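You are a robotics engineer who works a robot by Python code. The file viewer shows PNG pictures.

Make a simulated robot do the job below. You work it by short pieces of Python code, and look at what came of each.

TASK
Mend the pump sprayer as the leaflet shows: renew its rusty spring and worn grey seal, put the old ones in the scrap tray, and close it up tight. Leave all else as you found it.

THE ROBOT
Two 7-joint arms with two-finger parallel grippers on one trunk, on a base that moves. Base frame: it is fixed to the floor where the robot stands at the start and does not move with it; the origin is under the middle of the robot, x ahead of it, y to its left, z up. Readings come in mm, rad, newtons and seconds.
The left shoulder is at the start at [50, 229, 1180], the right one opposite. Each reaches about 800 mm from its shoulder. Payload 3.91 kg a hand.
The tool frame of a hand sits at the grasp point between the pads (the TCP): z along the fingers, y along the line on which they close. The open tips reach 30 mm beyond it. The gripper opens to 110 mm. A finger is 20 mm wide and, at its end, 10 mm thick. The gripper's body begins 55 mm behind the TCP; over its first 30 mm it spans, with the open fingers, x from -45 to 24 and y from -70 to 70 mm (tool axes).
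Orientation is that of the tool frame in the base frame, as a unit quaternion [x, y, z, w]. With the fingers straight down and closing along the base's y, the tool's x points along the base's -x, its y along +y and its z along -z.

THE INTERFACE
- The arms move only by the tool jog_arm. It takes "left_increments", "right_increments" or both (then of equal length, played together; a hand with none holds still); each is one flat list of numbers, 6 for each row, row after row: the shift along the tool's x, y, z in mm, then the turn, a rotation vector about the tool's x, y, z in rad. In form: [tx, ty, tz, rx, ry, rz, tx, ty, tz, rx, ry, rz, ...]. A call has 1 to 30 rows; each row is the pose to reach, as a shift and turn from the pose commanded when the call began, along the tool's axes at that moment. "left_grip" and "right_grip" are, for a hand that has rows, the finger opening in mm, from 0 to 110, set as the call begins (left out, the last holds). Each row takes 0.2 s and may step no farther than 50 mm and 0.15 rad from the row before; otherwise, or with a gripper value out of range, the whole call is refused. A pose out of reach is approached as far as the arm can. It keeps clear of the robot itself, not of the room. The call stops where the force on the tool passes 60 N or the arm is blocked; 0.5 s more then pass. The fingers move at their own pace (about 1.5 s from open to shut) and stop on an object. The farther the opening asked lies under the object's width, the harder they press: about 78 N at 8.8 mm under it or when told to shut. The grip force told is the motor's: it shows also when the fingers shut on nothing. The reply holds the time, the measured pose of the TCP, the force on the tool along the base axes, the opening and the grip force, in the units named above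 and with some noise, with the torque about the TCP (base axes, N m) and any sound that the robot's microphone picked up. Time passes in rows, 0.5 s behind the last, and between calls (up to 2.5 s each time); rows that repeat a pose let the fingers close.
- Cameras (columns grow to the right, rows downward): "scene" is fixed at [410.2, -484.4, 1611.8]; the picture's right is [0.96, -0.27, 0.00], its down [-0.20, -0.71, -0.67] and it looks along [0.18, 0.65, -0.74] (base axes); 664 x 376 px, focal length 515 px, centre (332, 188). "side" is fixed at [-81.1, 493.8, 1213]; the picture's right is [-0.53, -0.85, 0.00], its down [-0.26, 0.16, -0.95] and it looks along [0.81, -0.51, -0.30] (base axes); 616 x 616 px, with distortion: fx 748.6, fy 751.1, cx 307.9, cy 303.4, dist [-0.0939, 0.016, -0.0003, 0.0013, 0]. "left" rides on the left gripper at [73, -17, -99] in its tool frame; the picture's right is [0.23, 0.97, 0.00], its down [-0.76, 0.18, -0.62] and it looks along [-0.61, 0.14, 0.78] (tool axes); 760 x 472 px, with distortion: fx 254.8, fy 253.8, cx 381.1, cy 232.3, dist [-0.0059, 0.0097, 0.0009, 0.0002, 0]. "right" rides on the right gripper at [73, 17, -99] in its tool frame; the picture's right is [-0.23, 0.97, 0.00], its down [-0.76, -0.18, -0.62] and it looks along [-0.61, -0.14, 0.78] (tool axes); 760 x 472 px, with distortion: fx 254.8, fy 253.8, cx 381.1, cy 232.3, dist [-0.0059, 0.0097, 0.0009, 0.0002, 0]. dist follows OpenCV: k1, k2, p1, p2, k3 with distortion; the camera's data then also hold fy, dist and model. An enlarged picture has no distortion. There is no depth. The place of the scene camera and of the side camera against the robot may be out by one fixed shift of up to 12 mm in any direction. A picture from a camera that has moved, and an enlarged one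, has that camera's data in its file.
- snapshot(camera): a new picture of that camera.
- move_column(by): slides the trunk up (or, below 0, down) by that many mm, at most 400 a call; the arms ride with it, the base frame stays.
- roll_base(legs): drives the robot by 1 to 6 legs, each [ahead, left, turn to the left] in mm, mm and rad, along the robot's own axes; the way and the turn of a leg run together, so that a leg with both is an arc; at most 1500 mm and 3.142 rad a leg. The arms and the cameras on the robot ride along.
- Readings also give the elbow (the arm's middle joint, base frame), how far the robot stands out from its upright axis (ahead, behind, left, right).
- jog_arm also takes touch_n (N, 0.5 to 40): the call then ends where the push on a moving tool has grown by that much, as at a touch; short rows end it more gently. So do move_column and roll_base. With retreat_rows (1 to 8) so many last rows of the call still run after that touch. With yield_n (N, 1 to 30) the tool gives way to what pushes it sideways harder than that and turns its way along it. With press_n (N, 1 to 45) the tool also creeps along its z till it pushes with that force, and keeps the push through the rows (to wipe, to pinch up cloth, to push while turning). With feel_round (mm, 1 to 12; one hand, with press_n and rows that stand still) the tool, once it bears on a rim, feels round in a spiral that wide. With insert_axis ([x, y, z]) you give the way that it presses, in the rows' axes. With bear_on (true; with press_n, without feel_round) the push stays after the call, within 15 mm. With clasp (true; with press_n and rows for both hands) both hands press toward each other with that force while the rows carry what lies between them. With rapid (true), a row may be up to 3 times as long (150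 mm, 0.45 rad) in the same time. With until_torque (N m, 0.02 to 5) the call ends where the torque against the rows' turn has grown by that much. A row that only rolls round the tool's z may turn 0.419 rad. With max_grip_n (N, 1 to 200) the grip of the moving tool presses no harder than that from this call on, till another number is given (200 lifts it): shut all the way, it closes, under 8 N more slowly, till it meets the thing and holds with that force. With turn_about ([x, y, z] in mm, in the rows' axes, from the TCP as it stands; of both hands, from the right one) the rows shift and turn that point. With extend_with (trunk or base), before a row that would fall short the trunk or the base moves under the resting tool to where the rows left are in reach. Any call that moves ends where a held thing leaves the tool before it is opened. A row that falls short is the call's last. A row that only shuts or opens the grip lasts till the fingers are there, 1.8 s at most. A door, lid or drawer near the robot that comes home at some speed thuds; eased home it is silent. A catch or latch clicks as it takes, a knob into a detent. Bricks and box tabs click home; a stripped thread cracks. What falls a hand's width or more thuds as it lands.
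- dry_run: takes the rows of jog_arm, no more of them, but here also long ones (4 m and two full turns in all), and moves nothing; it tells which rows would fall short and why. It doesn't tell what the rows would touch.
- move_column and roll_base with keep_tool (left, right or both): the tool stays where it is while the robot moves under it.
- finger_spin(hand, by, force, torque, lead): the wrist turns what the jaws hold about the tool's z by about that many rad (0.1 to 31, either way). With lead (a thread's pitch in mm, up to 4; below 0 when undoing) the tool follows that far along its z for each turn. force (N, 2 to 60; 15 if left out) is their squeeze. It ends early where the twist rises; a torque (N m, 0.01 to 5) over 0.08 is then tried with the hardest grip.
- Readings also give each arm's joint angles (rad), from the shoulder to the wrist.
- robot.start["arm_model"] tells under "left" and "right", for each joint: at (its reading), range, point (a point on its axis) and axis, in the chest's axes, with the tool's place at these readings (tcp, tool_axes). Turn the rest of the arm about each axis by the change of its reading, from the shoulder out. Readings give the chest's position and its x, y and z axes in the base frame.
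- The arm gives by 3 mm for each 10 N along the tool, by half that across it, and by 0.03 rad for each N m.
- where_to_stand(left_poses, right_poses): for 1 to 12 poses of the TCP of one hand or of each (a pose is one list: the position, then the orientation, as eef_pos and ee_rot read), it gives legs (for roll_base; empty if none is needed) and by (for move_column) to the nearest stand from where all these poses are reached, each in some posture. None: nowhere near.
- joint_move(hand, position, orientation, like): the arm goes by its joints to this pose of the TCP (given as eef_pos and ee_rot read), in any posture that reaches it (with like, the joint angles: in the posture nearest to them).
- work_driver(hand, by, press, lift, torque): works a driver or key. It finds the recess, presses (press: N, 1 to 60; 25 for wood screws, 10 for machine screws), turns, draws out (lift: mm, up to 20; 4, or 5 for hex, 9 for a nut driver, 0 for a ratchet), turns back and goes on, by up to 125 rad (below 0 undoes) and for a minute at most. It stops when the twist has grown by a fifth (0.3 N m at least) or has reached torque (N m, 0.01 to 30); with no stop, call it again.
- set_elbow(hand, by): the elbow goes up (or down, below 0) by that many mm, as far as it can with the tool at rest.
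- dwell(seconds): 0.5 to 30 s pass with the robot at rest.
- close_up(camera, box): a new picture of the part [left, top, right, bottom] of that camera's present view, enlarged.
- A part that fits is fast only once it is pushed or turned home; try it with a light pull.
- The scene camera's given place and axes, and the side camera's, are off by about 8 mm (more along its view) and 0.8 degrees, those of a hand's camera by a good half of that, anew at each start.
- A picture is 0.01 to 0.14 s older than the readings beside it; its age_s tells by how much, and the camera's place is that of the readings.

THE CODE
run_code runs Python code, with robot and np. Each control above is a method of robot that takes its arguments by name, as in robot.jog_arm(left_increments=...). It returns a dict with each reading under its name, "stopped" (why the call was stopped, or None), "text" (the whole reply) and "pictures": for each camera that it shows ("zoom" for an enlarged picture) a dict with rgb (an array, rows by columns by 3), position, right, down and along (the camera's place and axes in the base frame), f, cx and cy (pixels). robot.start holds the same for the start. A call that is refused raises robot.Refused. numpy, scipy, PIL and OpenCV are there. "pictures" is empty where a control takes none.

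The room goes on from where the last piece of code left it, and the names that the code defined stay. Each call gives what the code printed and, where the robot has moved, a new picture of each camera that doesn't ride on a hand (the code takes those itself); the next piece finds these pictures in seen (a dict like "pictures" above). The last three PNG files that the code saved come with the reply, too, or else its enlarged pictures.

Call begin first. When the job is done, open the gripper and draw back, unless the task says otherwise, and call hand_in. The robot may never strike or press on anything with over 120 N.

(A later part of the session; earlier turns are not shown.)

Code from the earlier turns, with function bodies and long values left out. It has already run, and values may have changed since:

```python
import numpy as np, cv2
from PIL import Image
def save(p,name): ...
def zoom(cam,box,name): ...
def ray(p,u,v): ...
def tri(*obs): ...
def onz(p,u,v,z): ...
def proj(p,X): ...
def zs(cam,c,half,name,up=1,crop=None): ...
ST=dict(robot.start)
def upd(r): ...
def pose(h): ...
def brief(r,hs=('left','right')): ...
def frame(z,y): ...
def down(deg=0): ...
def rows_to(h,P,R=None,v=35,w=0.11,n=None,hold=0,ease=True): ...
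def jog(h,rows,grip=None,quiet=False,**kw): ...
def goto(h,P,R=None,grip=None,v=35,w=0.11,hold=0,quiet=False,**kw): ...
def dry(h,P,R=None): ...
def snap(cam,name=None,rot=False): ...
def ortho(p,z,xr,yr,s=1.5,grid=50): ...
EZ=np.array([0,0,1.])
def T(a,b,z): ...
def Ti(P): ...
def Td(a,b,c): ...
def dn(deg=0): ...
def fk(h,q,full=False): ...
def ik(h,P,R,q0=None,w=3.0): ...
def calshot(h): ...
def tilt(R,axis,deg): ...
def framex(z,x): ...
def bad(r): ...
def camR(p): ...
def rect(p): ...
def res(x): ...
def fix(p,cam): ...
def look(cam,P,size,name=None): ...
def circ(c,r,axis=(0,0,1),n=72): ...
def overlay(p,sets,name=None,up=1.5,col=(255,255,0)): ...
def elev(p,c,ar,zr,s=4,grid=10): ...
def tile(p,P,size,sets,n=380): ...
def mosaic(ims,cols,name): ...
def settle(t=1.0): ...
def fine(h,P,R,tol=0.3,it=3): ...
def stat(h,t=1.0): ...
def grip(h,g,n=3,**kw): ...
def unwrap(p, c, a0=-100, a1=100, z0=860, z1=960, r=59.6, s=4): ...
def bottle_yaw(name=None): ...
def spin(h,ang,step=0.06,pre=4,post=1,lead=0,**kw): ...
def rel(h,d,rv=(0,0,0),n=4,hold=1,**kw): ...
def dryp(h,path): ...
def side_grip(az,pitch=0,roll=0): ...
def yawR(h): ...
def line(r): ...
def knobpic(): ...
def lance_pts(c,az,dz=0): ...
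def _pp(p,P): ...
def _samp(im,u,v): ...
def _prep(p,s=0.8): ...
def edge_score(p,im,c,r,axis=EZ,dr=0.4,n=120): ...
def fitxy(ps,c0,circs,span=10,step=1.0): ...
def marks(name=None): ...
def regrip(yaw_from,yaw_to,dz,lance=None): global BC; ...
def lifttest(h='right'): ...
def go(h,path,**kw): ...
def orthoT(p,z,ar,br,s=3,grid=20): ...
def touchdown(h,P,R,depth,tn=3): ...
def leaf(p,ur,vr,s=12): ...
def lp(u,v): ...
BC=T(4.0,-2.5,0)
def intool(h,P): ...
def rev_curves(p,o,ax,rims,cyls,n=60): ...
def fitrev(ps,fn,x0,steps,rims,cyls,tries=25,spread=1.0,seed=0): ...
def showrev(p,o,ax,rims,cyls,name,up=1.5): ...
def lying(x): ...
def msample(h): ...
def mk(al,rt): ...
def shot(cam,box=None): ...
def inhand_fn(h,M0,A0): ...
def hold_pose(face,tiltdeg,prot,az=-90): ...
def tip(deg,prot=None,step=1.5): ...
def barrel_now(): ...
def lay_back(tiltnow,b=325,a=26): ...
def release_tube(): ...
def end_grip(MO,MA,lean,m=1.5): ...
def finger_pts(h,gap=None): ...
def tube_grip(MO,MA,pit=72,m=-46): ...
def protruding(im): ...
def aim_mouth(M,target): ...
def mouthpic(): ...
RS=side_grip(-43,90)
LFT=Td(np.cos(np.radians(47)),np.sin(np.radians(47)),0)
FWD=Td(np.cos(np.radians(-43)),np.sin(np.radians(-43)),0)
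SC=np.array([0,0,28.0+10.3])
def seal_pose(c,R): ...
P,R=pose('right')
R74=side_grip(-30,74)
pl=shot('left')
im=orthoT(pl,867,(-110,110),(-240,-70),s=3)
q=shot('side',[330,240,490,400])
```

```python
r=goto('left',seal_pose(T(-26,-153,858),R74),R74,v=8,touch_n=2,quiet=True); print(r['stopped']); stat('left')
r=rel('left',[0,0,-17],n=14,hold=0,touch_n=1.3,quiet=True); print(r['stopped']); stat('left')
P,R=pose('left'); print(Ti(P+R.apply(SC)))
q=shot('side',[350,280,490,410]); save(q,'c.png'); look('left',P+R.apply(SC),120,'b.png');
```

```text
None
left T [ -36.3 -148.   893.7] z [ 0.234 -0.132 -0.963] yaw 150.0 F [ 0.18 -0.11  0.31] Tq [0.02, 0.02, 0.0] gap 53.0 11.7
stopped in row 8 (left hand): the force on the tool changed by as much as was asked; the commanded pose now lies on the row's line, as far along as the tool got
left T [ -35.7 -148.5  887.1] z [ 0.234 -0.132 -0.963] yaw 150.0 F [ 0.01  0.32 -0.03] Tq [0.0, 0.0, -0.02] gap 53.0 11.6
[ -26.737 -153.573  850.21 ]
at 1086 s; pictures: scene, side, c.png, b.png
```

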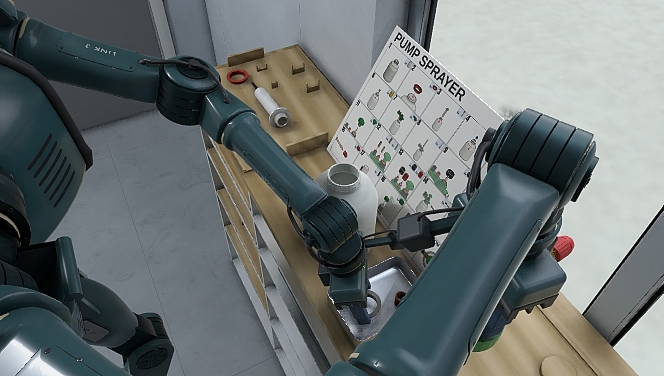

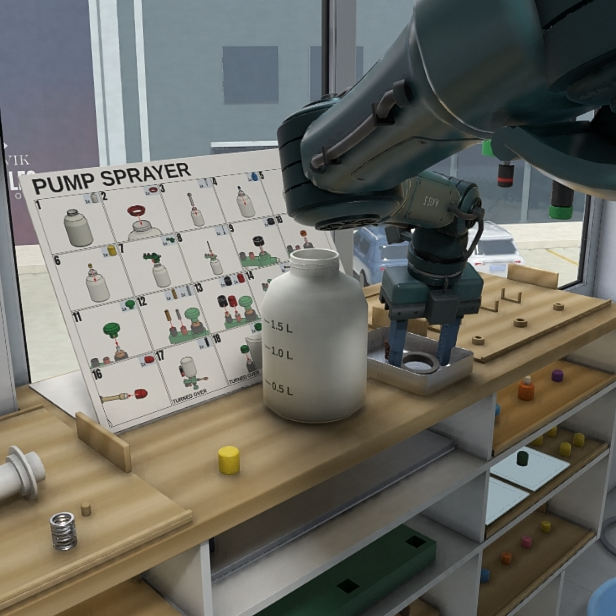

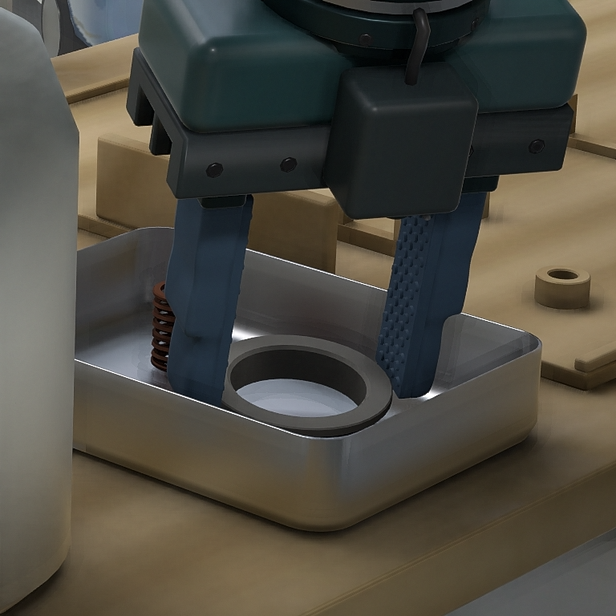

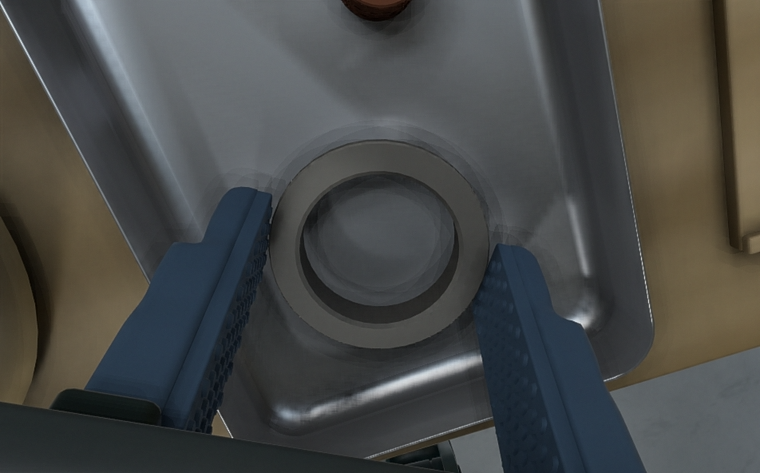

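```python
r=rel('left',[0,0,-3],n=4,hold=0,touch_n=2.5,quiet=True); print(r['stopped'])
grip('left',60,n=5,quiet=True); stat('left')
r=rel('left',[0,0,45],n=8,quiet=True); settle()
look('left',T(-10,-155,850),170,'b.png')
go('left',[(T(-50,-148,1040),R74),(T(-70,-60,1100),side_grip(-35,78)),(T(-60,120,1100),side_grip(-43,85))],v=25)
stat('left'); print(ST['left_joint angles'])
q=shot('side',[350,280,490,410]); save(q,'c.png')
for az in (0,-43,-90,45):
    R=side_grip(az,90); print(az, ik('left',T(3,548,883),R))
    dryp('left',[(T(-30,300,1050),R),(T(3,548,950),R),(T(3,548,883),R)])
```

```text
None
left T [ -36.2 -147.3  884.7] z [ 0.234 -0.132 -0.963] yaw 150.0 F [-0.01 -0.13 -0.19] Tq [0.01, -0.02, 0.01] gap 59.9 0.1
left T [ -58.6  118.  1100. ] z [ 0.061 -0.056 -0.997] yaw 137.1 F [0.02 0.07 0.16] Tq [-0.02, 0.03, 0.0] gap 59.9 0.2
[1.513, 0.539, -1.388, 1.826, -1.623, 1.66, 0.524]
0 (array([ 1.128,  0.978, -1.446,  0.921, -1.619,  1.227, -0.064]), 0.1)
dry left every row is in reach
-43 (array([ 1.131,  0.978, -1.453,  0.921, -1.615,  1.225, -0.814]), 0.1)
dry left every row is in reach
-90 (array([ 1.134,  0.979, -1.459,  0.921, -1.612,  1.224, -1.634]), 0.2)
dry left every row is in reach
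45 (array([ 1.124,  0.978, -1.438,  0.92 , -1.623,  1.23 ,  0.721]), 0.0)
dry left every row is in reach
at 1099 s; pictures: scene, side, b.png, c.png
```

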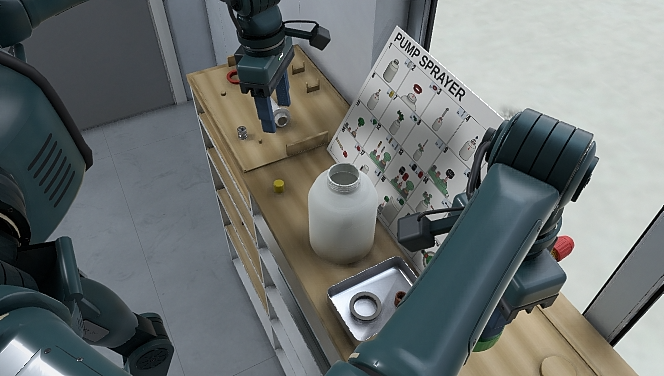

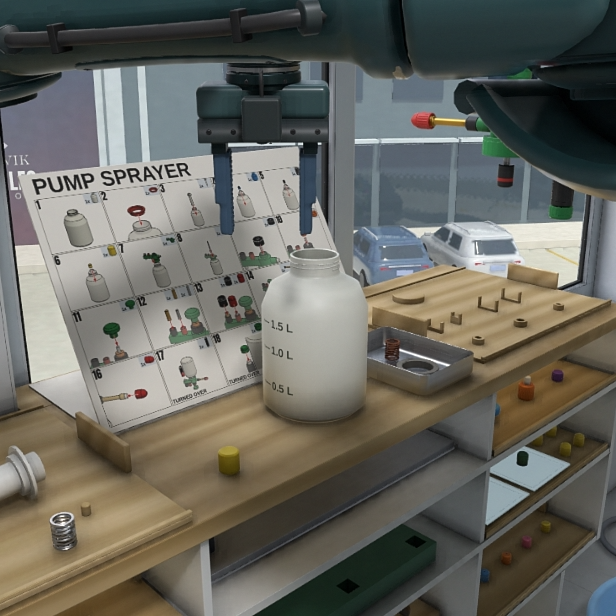

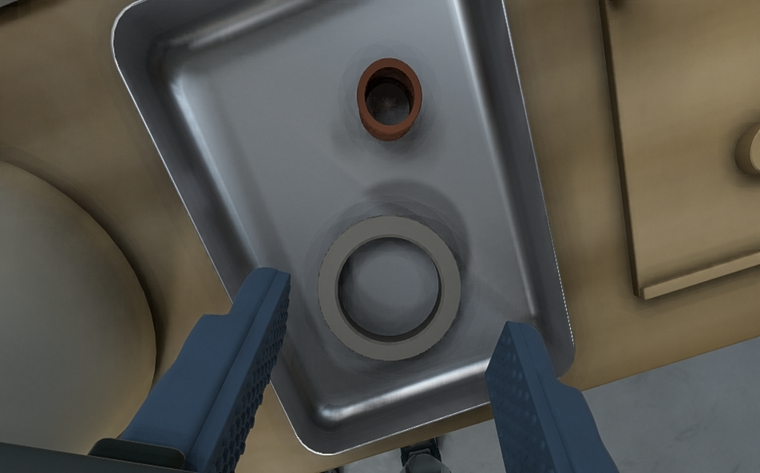

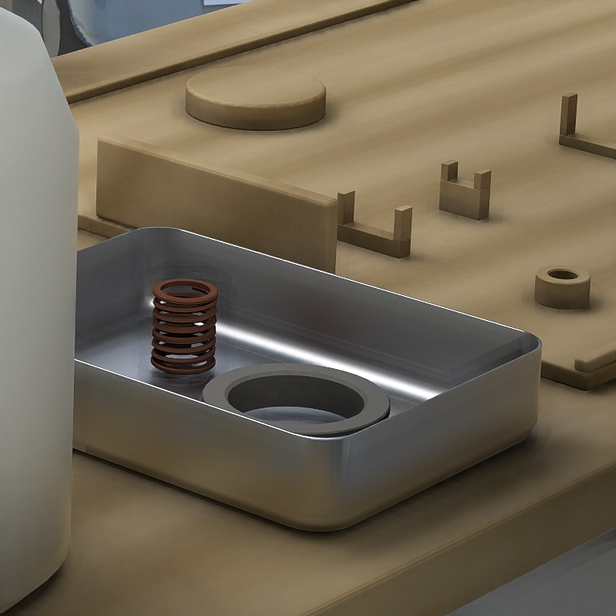

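```python
go('left',[(T(-30,320,1060),RS),(T(-5,540,990),RS),(T(2,546,935),RS)],v=28,grip=64)
stat('left'); print(ST['left_joint angles'])
pl=look('left',T(3,546,857),130)
c=fitxy(pl,T(3,546,0),[(26.4,856.8),(19.8,856.8)],10,1.0); print(Ti(c)); NS=c.copy()
overlay(pl,[circ(c+EZ*856.8,26.4),circ(c+EZ*856.8,19.8)],'a.png')
p2=shot('left'); Image.fromarray(orthoT(p2,852,(-100,110),(440,640),s=3)).save('b.png')
```

```text
left T [  1.9 545.4 935.4] z [ 0.005  0.006 -1.   ] yaw 136.8 F [-0.42  0.09 -0.28] Tq [0.03, -0.01, -0.01] gap 64.1 0.1
[1.22, 1.054, -1.447, 1.056, -1.637, 1.325, -0.754]
[  2.285 551.433   0.   ]
at 1105 s; pictures: scene, side, a.png, b.png
```

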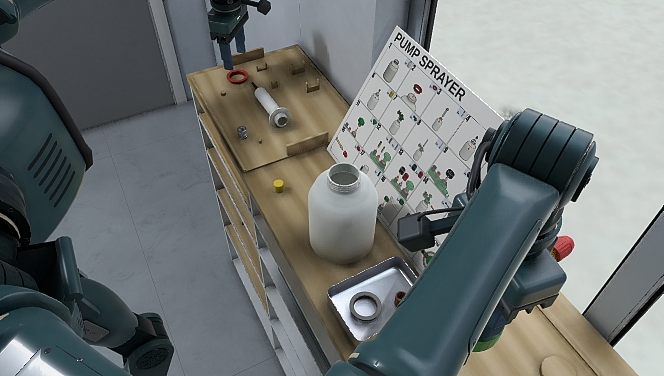

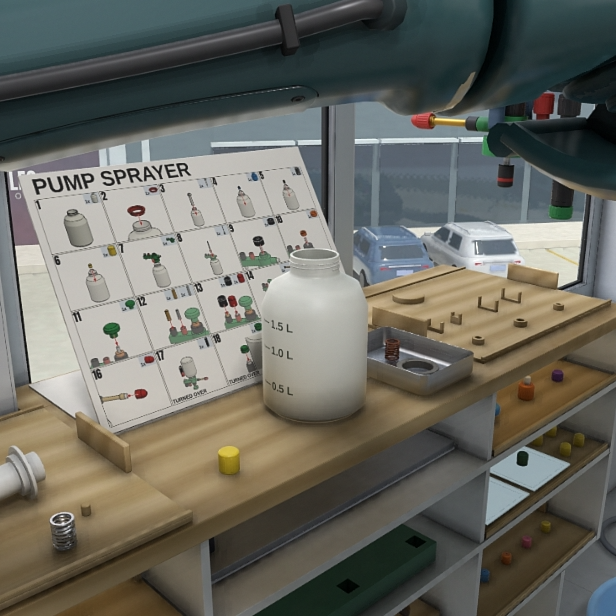

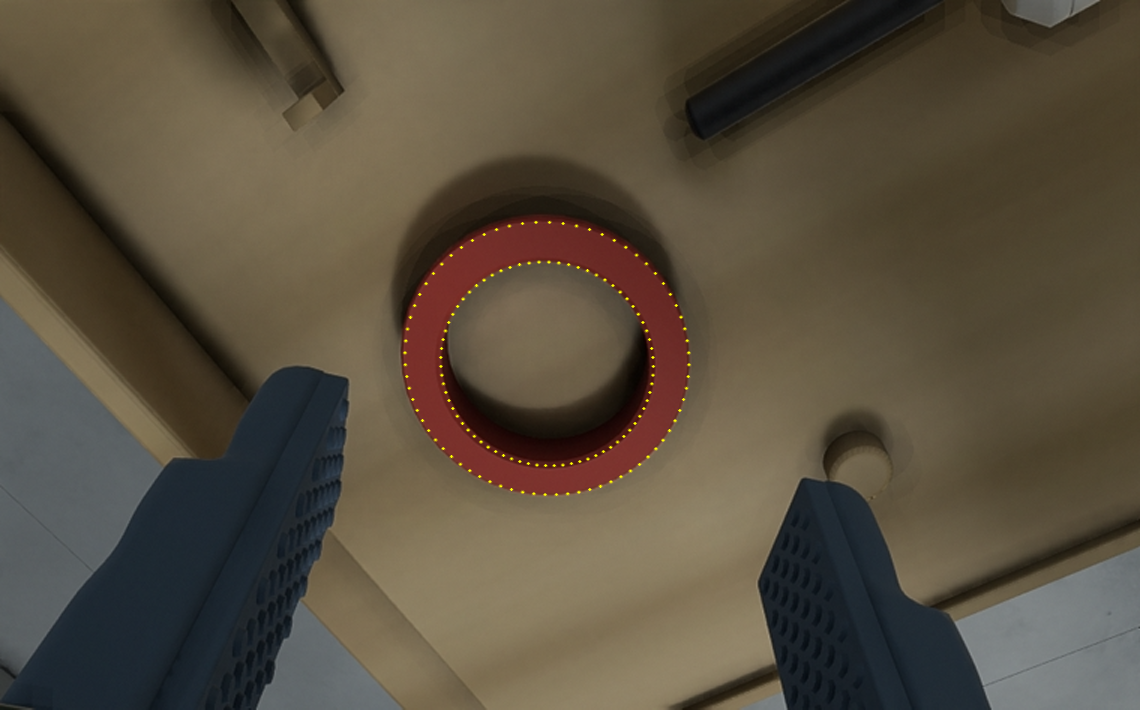

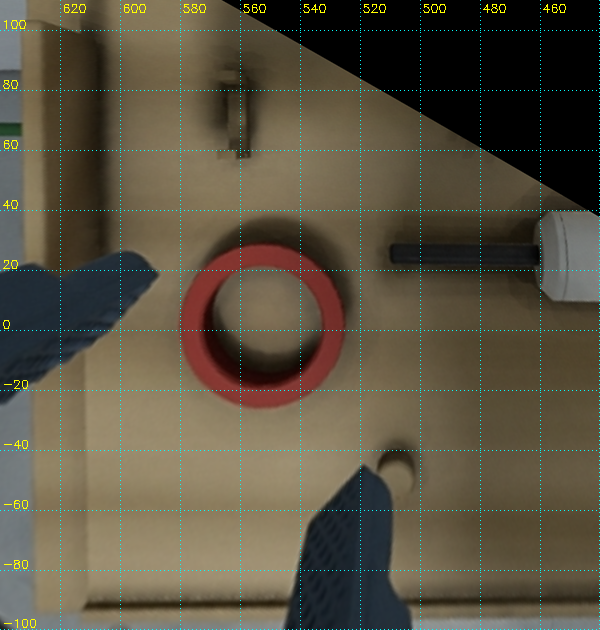

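```python
grip('left',42,n=3,quiet=True); settle()
r=goto('left',NS+EZ*895,RS,v=8,touch_n=2,quiet=True); print(r['stopped']); settle()
r=rel('left',[0,0,-12],n=16,hold=0,touch_n=1.5,quiet=True); print(r['stopped']); r=stat('left')
P,R=pose('left'); zt=P[2]-30
pl=look('left',NS+EZ*857,90)
c=fitxy(pl,NS,[(26.3,zt),(19.8,zt)],5,0.5); print(Ti(c),Ti(P), R.inv().apply(c+EZ*zt-P))
overlay(pl,[circ(c+EZ*zt,26.3),circ(c+EZ*zt,19.8)],'a.png')
```

```text
None
stopped in row 14 (left hand): the force on the tool changed by as much as was asked; the commanded pose now lies on the row's line, as far along as the tool got
left T [  2.6 550.5 886.6] z [-0.005 -0.002 -1.   ] yaw 136.6 F [ 0.38 -0.15  0.35] Tq [0.05, 0.0, -0.02] gap 42.0 0.1
[  4.207 551.64    0.   ] [  2.582 550.53  886.6  ] [ 0.5   -2.072 29.989]
at 1116 s; pictures: scene, side, a.png
```

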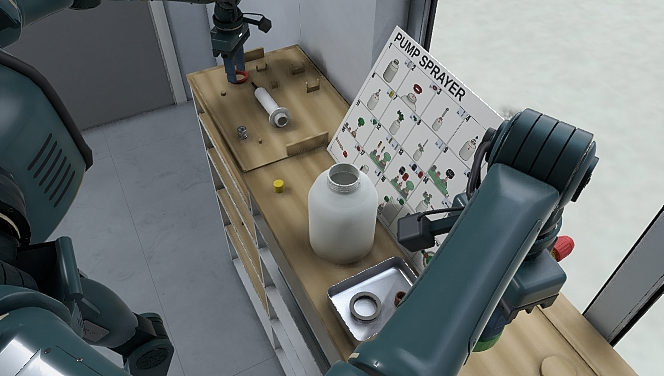

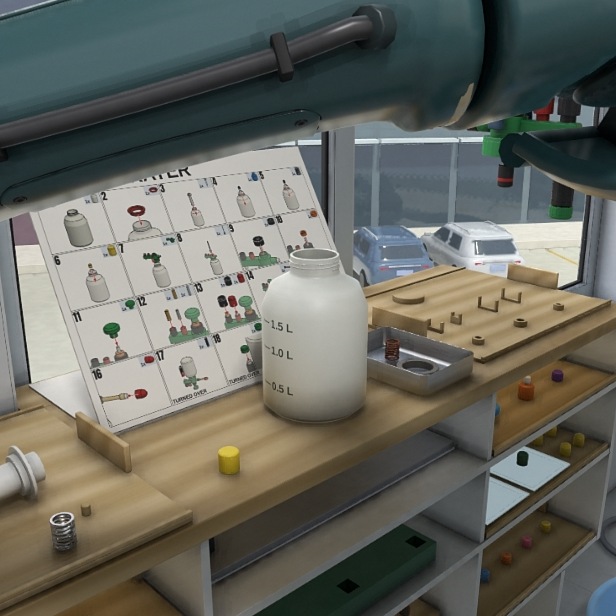

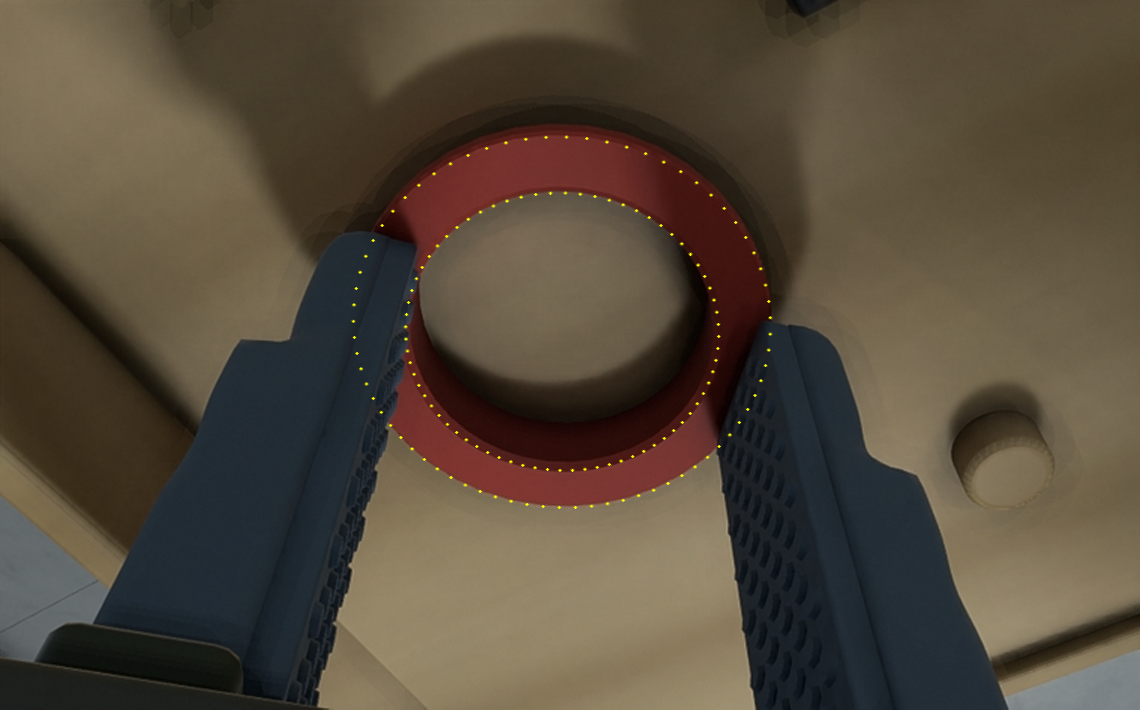

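```python
d=c-P; d[2]=0
rel('left',d+EZ*3,n=3,quiet=True); grip('left',60,n=3,quiet=True); settle()
rel('left',[0,0,-5.6],n=6,hold=2,quiet=True); stat('left')
grip('left',40,n=8,max_grip_n=12,quiet=True); stat('left')
r=rel('left',[0,0,25],n=10,hold=1,quiet=True); stat('left')
P,R=pose('left'); pl=look('left',P-EZ*28,90)
c=fitxy(pl,P,[(26.3,P[2]-27.5),(19.8,P[2]-27.5)],5,0.5); print(R.inv().apply(c+EZ*(P[2]-27.5)-P))
overlay(pl,[circ(c+EZ*(P[2]-27.5),26.3),circ(c+EZ*(P[2]-27.5),19.8)],'a.png')
look('scene',P-EZ*28,100,'b.png');
```

```text
left T [  4.5 551.9 886.5] z [-0.005 -0.002 -1.   ] yaw 136.6 F [-0.08  0.52 -0.21] Tq [0.01, -0.02, -0.01] gap 59.9 0.1
left T [  4.6 551.9 886.5] z [-0.005 -0.002 -1.   ] yaw 136.6 F [-0.18 -0.   -0.24] Tq [-0.04, -0.01, 0.02] gap 52.8 14.8
left T [  3.3 551.9 909.2] z [-0.005 -0.002 -1.   ] yaw 136.6 F [-0.1  -0.06 -0.12] Tq [-0.04, 0.01, -0.03] gap 52.8 14.9
[-0.189 -0.134 27.5  ]
at 1129 s; pictures: scene, side, a.png, b.png
```

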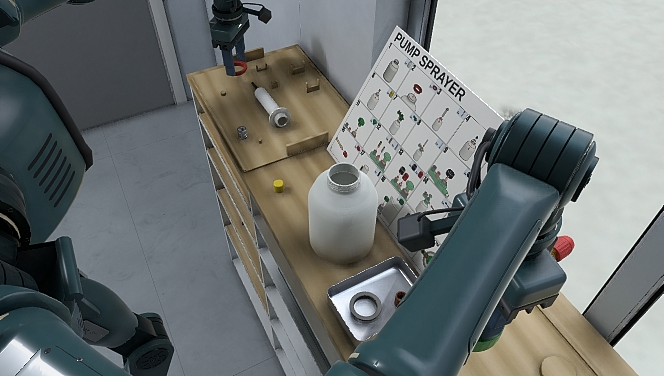

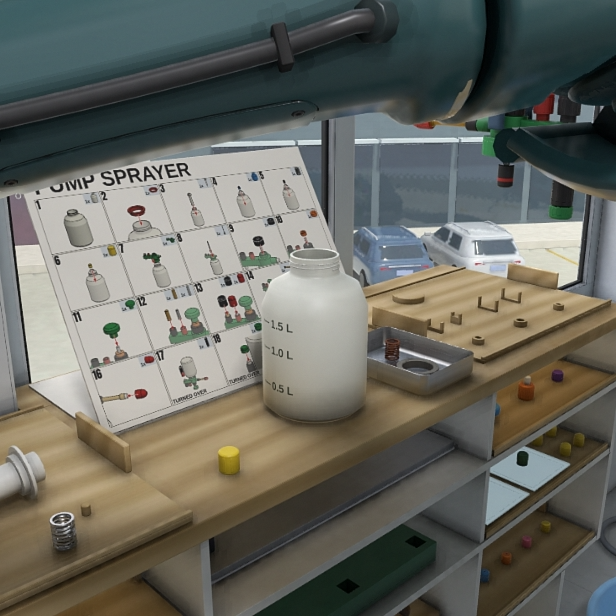

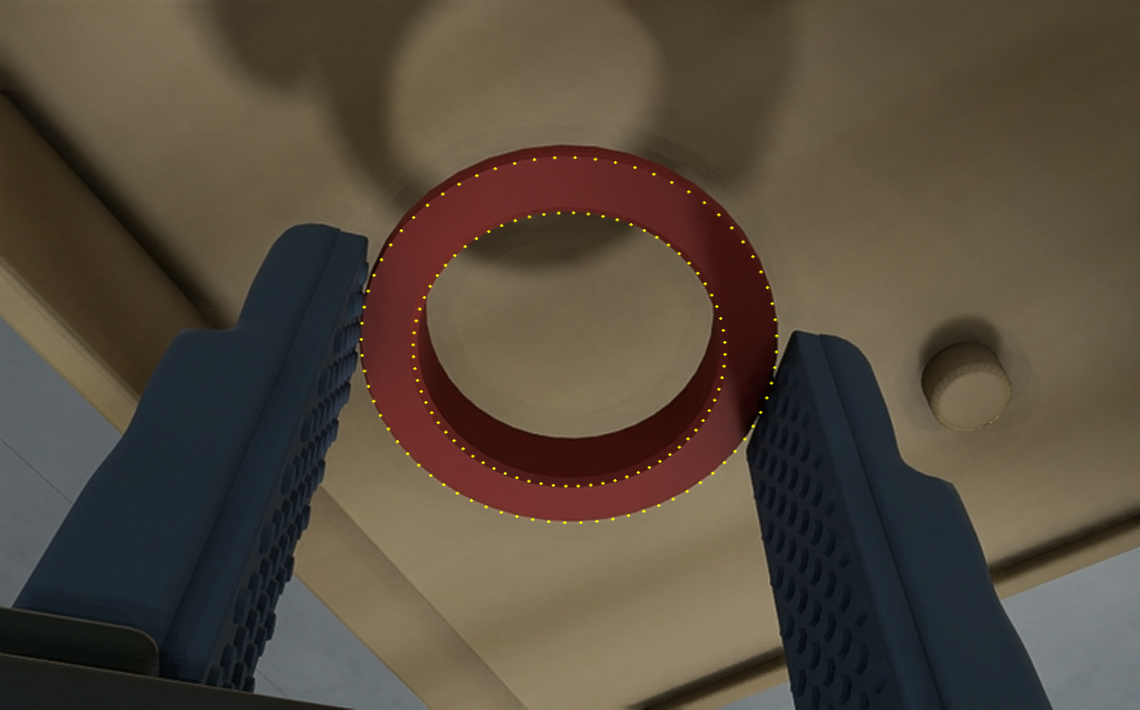

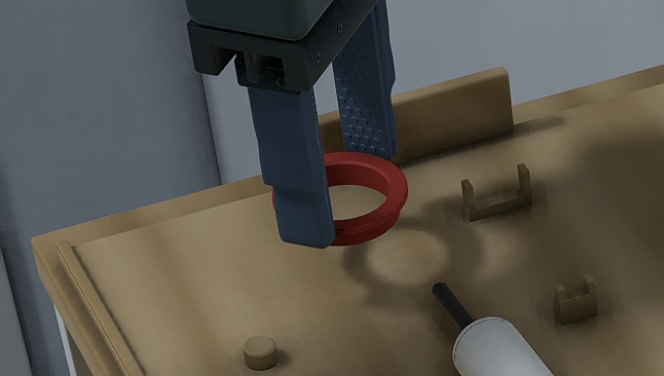

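```python
BC=T(5.8,-4.2,0)
go('left',[(T(0,520,1000),RS),(T(-20,300,1090),RS),(T(-5,60,1110),RS),(BC+EZ*1095,RS)],v=20)
go('left',[(BC+EZ*1075,RS)],v=8); stat('left')
P,R=pose('left'); pl=look('left',BC+EZ*1025,110)
c=fitxy(pl,BC,[(26.6,1019.2),(24.3,1019.2)],4,0.5); print(Ti(c), Ti(P), R.inv().apply(c+EZ*1019.2-P))
overlay(pl,[circ(c+EZ*1019.2,26.6),circ(c+EZ*1019.2,24.3),circ(c+EZ*962,59.6)],'a.png')
q=look('side',BC+EZ*1030,70,'c.png')
```

```text
left T [   4.3   -4.9 1076.4] z [-0.001 -0.002 -1.   ] yaw 137.2 F [-0.21  0.18  0.13] Tq [0.01, 0.0, -0.01] gap 52.8 15.0
[ 6.923 -4.004  0.   ] [   4.331   -4.927 1076.4  ] [ 1.243 -2.549 57.196]
at 1140 s; pictures: scene, side, a.png, c.png
```

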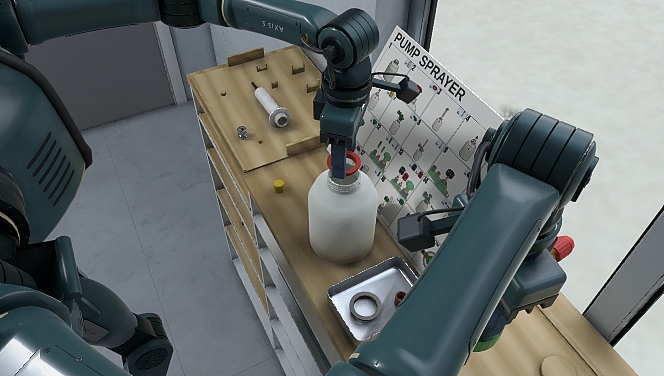

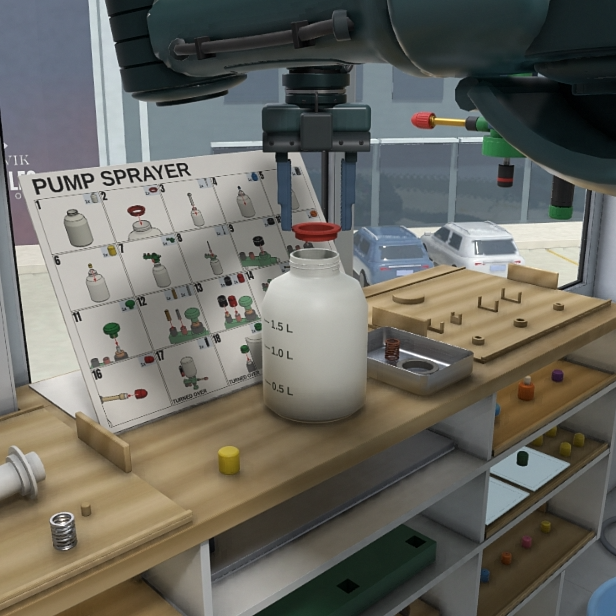

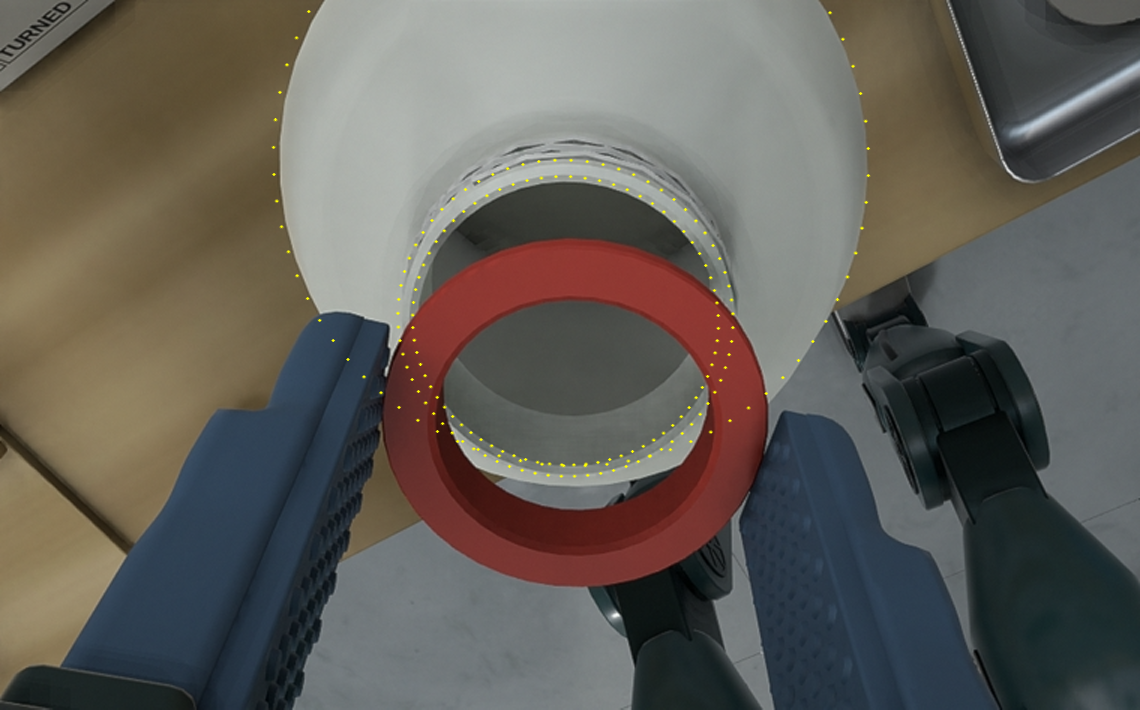

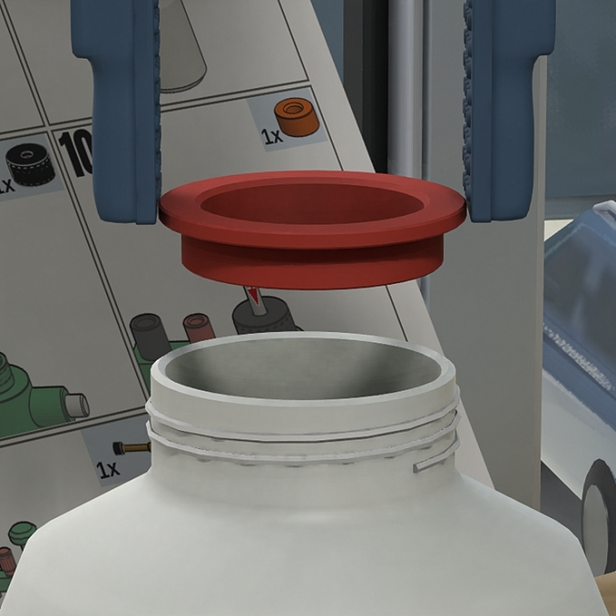

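```python
c=fitxy(pl,BC,[(23.6,1019.2)],4,0.5); print(R.inv().apply(c+EZ*1019.2-P))
rel('left',LFT*1.7+FWD*0.6-EZ*15,n=6,hold=2,quiet=True); stat('left')
P,R=pose('left'); pl=look('left',BC+EZ*1025,100)
c=fitxy(pl,BC,[(23.6,1019.2)],4,0.5); print(R.inv().apply(c+EZ*1019.2-P))
overlay(pl,[circ(c+EZ*1019.2,26.6),circ(c+EZ*1019.2,23.6),circ(P+R.apply([0,0,27.5]),26.3)],'a.png')
q=look('side',BC+EZ*1022,70,'c.png'); look('scene',BC+EZ*1025,70,'b.png');
```

```text
[ 1.253 -1.968 57.197]
left T [   6.4   -3.5 1059.7] z [-0.003 -0.001 -1.   ] yaw 137.2 F [ 0.1   0.14 -0.43] Tq [-0.02, -0.04, 0.0] gap 52.8 14.7
[ 2.027 -3.035 40.49 ]
at 1142 s; pictures: scene, side, a.png, c.png, b.png
```

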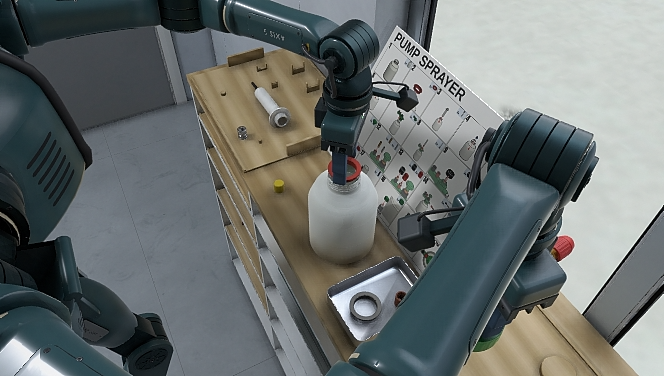

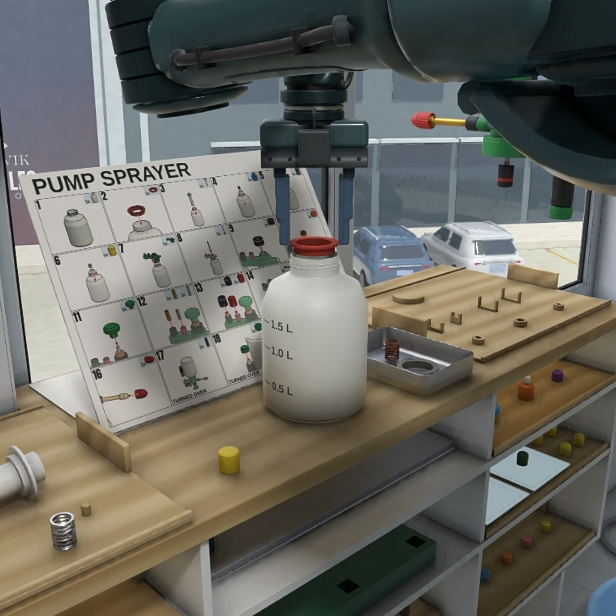

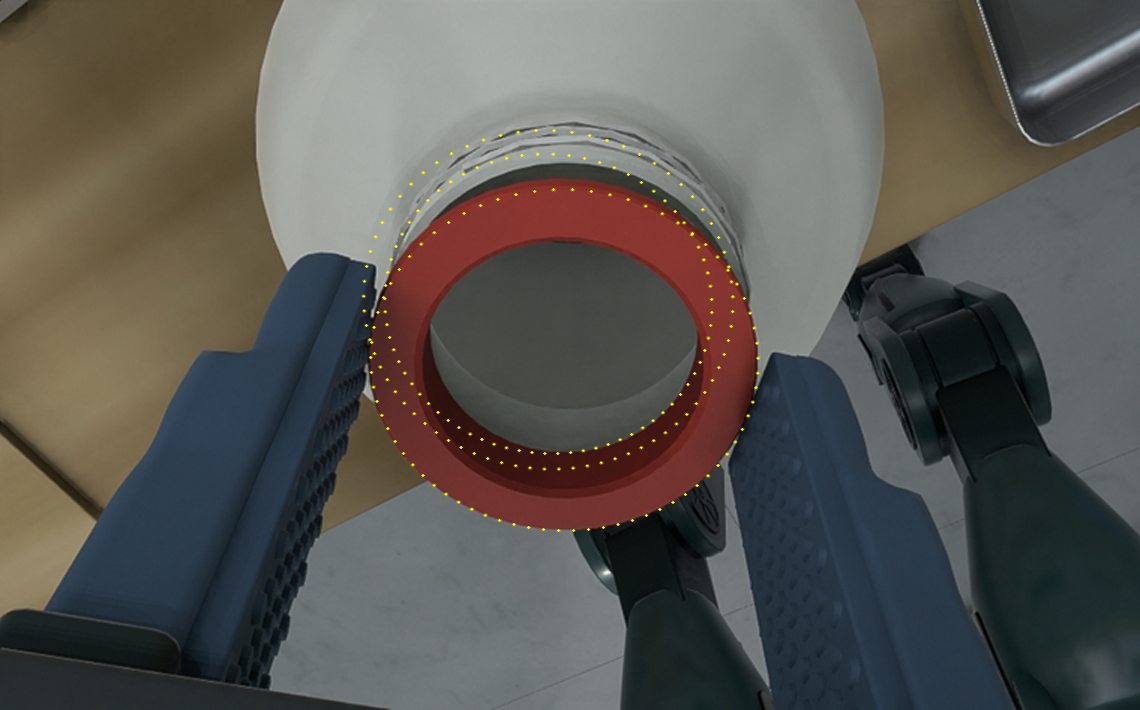

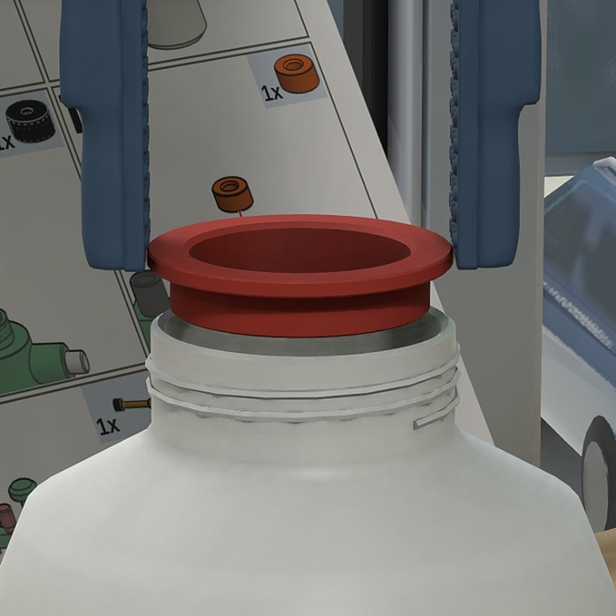

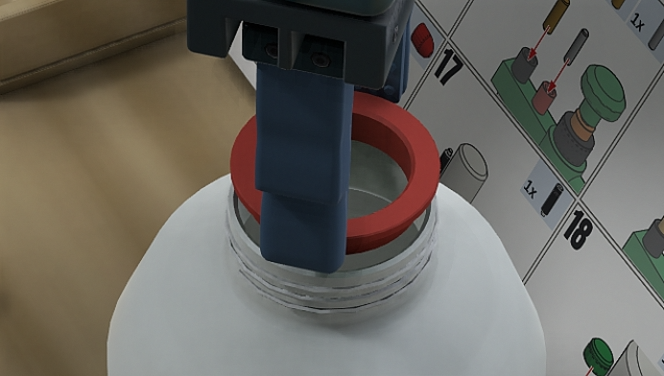

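```python
rel('left',-LFT*0.3-FWD*0.6,n=2,hold=1,quiet=True)
r=rel('left',[0,0,-14],n=18,hold=0,touch_n=1.5,quiet=True); print(r['stopped']); stat('left')
q=look('side',BC+EZ*1022,70,'c.png'); look('scene',BC+EZ*1025,70,'b.png');
```

```text
stopped in row 8 (left hand): the force on the tool changed by as much as was asked; the commanded pose now lies on the row's line, as far along as the tool got
left T [   5.3   -2.9 1056.2] z [-0.003 -0.001 -1.   ] yaw 137.2 F [-0.24  0.32 -0.06] Tq [-0.03, 0.0, 0.02] gap 52.8 15.1
at 1146 s; pictures: scene, side, c.png, b.png
```

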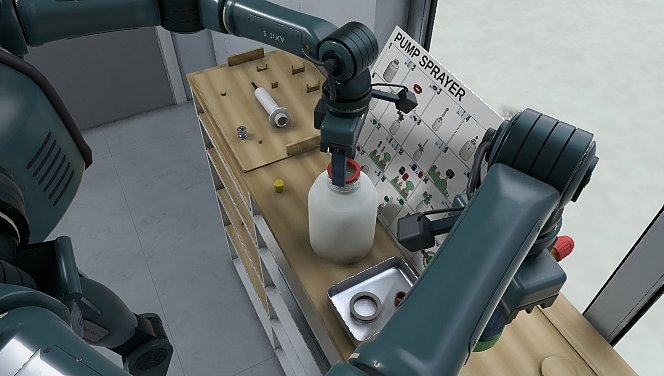

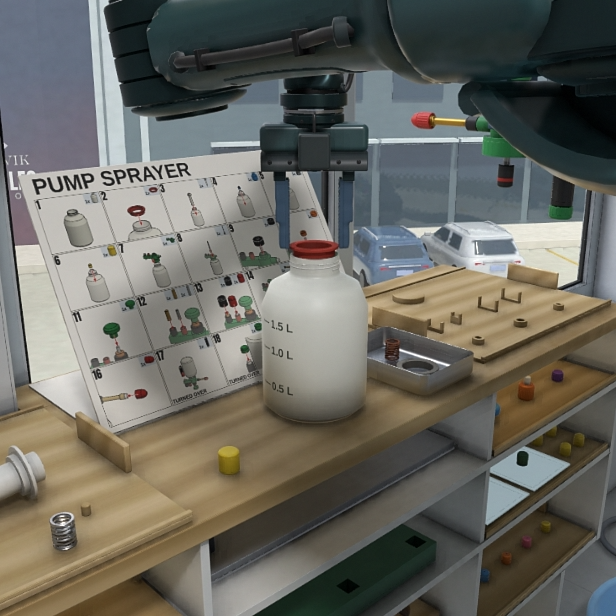

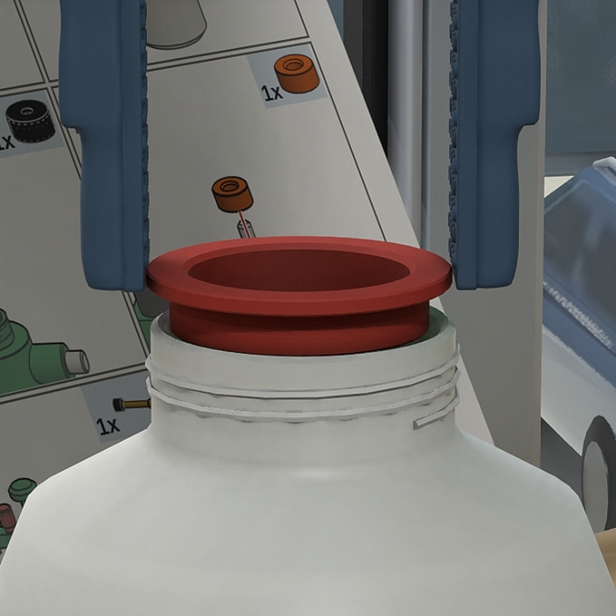

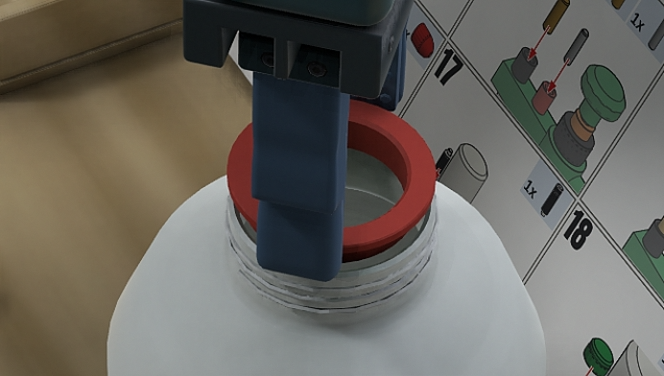

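```python
rel('left',-LFT*0.7+FWD*0.3+EZ*0.5,n=3,hold=2,quiet=True)
r=rel('left',[0,0,-11],n=18,hold=0,touch_n=2.0,quiet=True); print(r['stopped']); stat('left')
q=look('side',BC+EZ*1022,70,'c.png'); look('scene',BC+EZ*1025,70,'b.png');
```

```text
stopped in row 17 (left hand): the force on the tool changed by as much as was asked; the commanded pose now lies on the row's line, as far along as the tool got
left T [   5.1   -4.8 1048.4] z [-0.002  0.001 -1.   ] yaw 137.2 F [-0.23  0.55  0.34] Tq [0.03, -0.02, 0.0] gap 52.8 14.7
at 1152 s; pictures: scene, side, c.png, b.png
```

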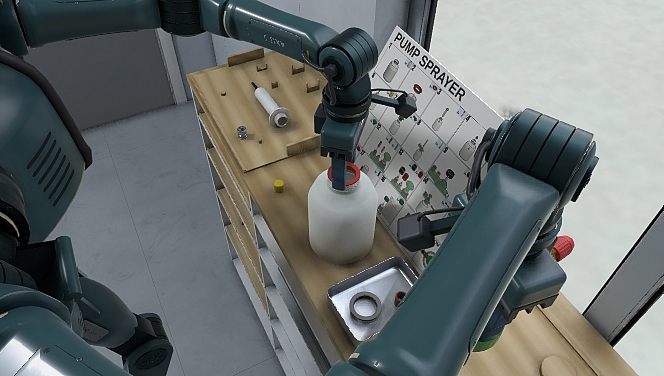

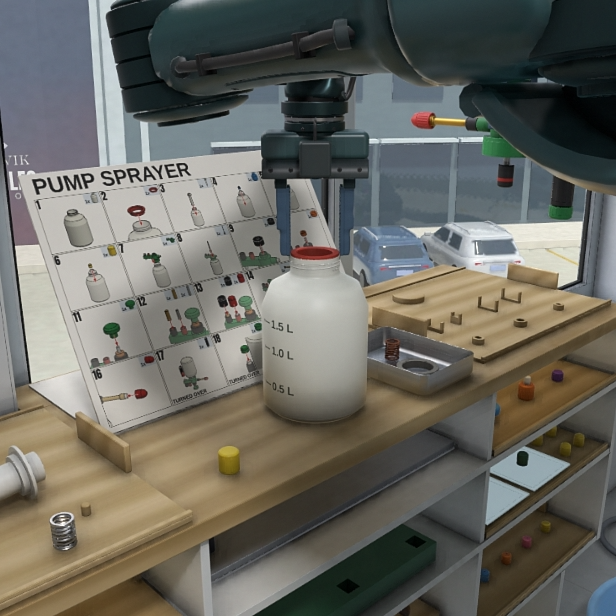

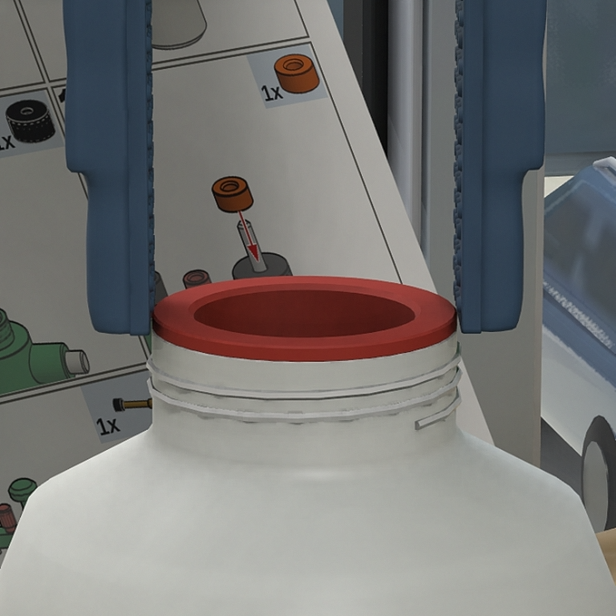

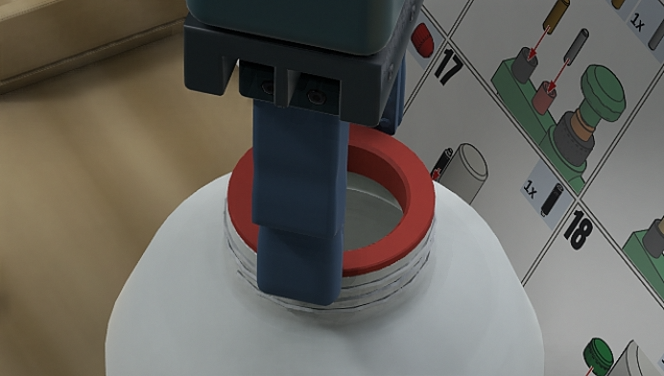

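```python
grip('left',60,n=4,quiet=True); settle()
rel('left',[0,0,7],n=4,quiet=True); grip('left',42,n=4,quiet=True); stat('left')
r=rel('left',[0,0,-9],n=12,hold=0,touch_n=10,quiet=True); print(r['stopped']); stat('left')
rel('left',[0,0,30],n=10,quiet=True); grip('left',64,n=3,quiet=True); stat('left')
P,R=pose('left'); pl=look('left',BC+EZ*1022,100)
c=fitxy(pl,BC,[(26.3,1021.6),(19.8,1021.6)],4,0.5); print(Ti(c)); BC=c.copy()
overlay(pl,[circ(c+EZ*1021.6,26.3),circ(c+EZ*1021.6,19.8)],'a.png')
q=look('side',BC+EZ*1022,70,'c.png')
```

```text
left T [   5.6   -3.6 1055.3] z [-0.003 -0.001 -1.   ] yaw 137.2 F [ 0.22 -0.21 -0.11] Tq [0.0, -0.02, 0.0] gap 42.3 0.0
stopped in row 12 (left hand): the force on the tool changed by as much as was asked; the commanded pose now lies on the row's line, as far along as the tool got
left T [   5.7   -3.5 1051.1] z [ 0.002 -0.001 -1.   ] yaw 137.2 F [-0.42 -0.16  0.63] Tq [0.0, -0.03, 0.0] gap 42.2 0.0
left T [   4.3   -3.3 1081.3] z [ 0.  0. -1.] yaw 137.2 F [ 0.31  0.31 -0.09] Tq [0.03, -0.02, 0.0] gap 64.6 0.0
[ 4.284 -2.758  0.   ]
at 1168 s; pictures: scene, side, a.png, c.png
```

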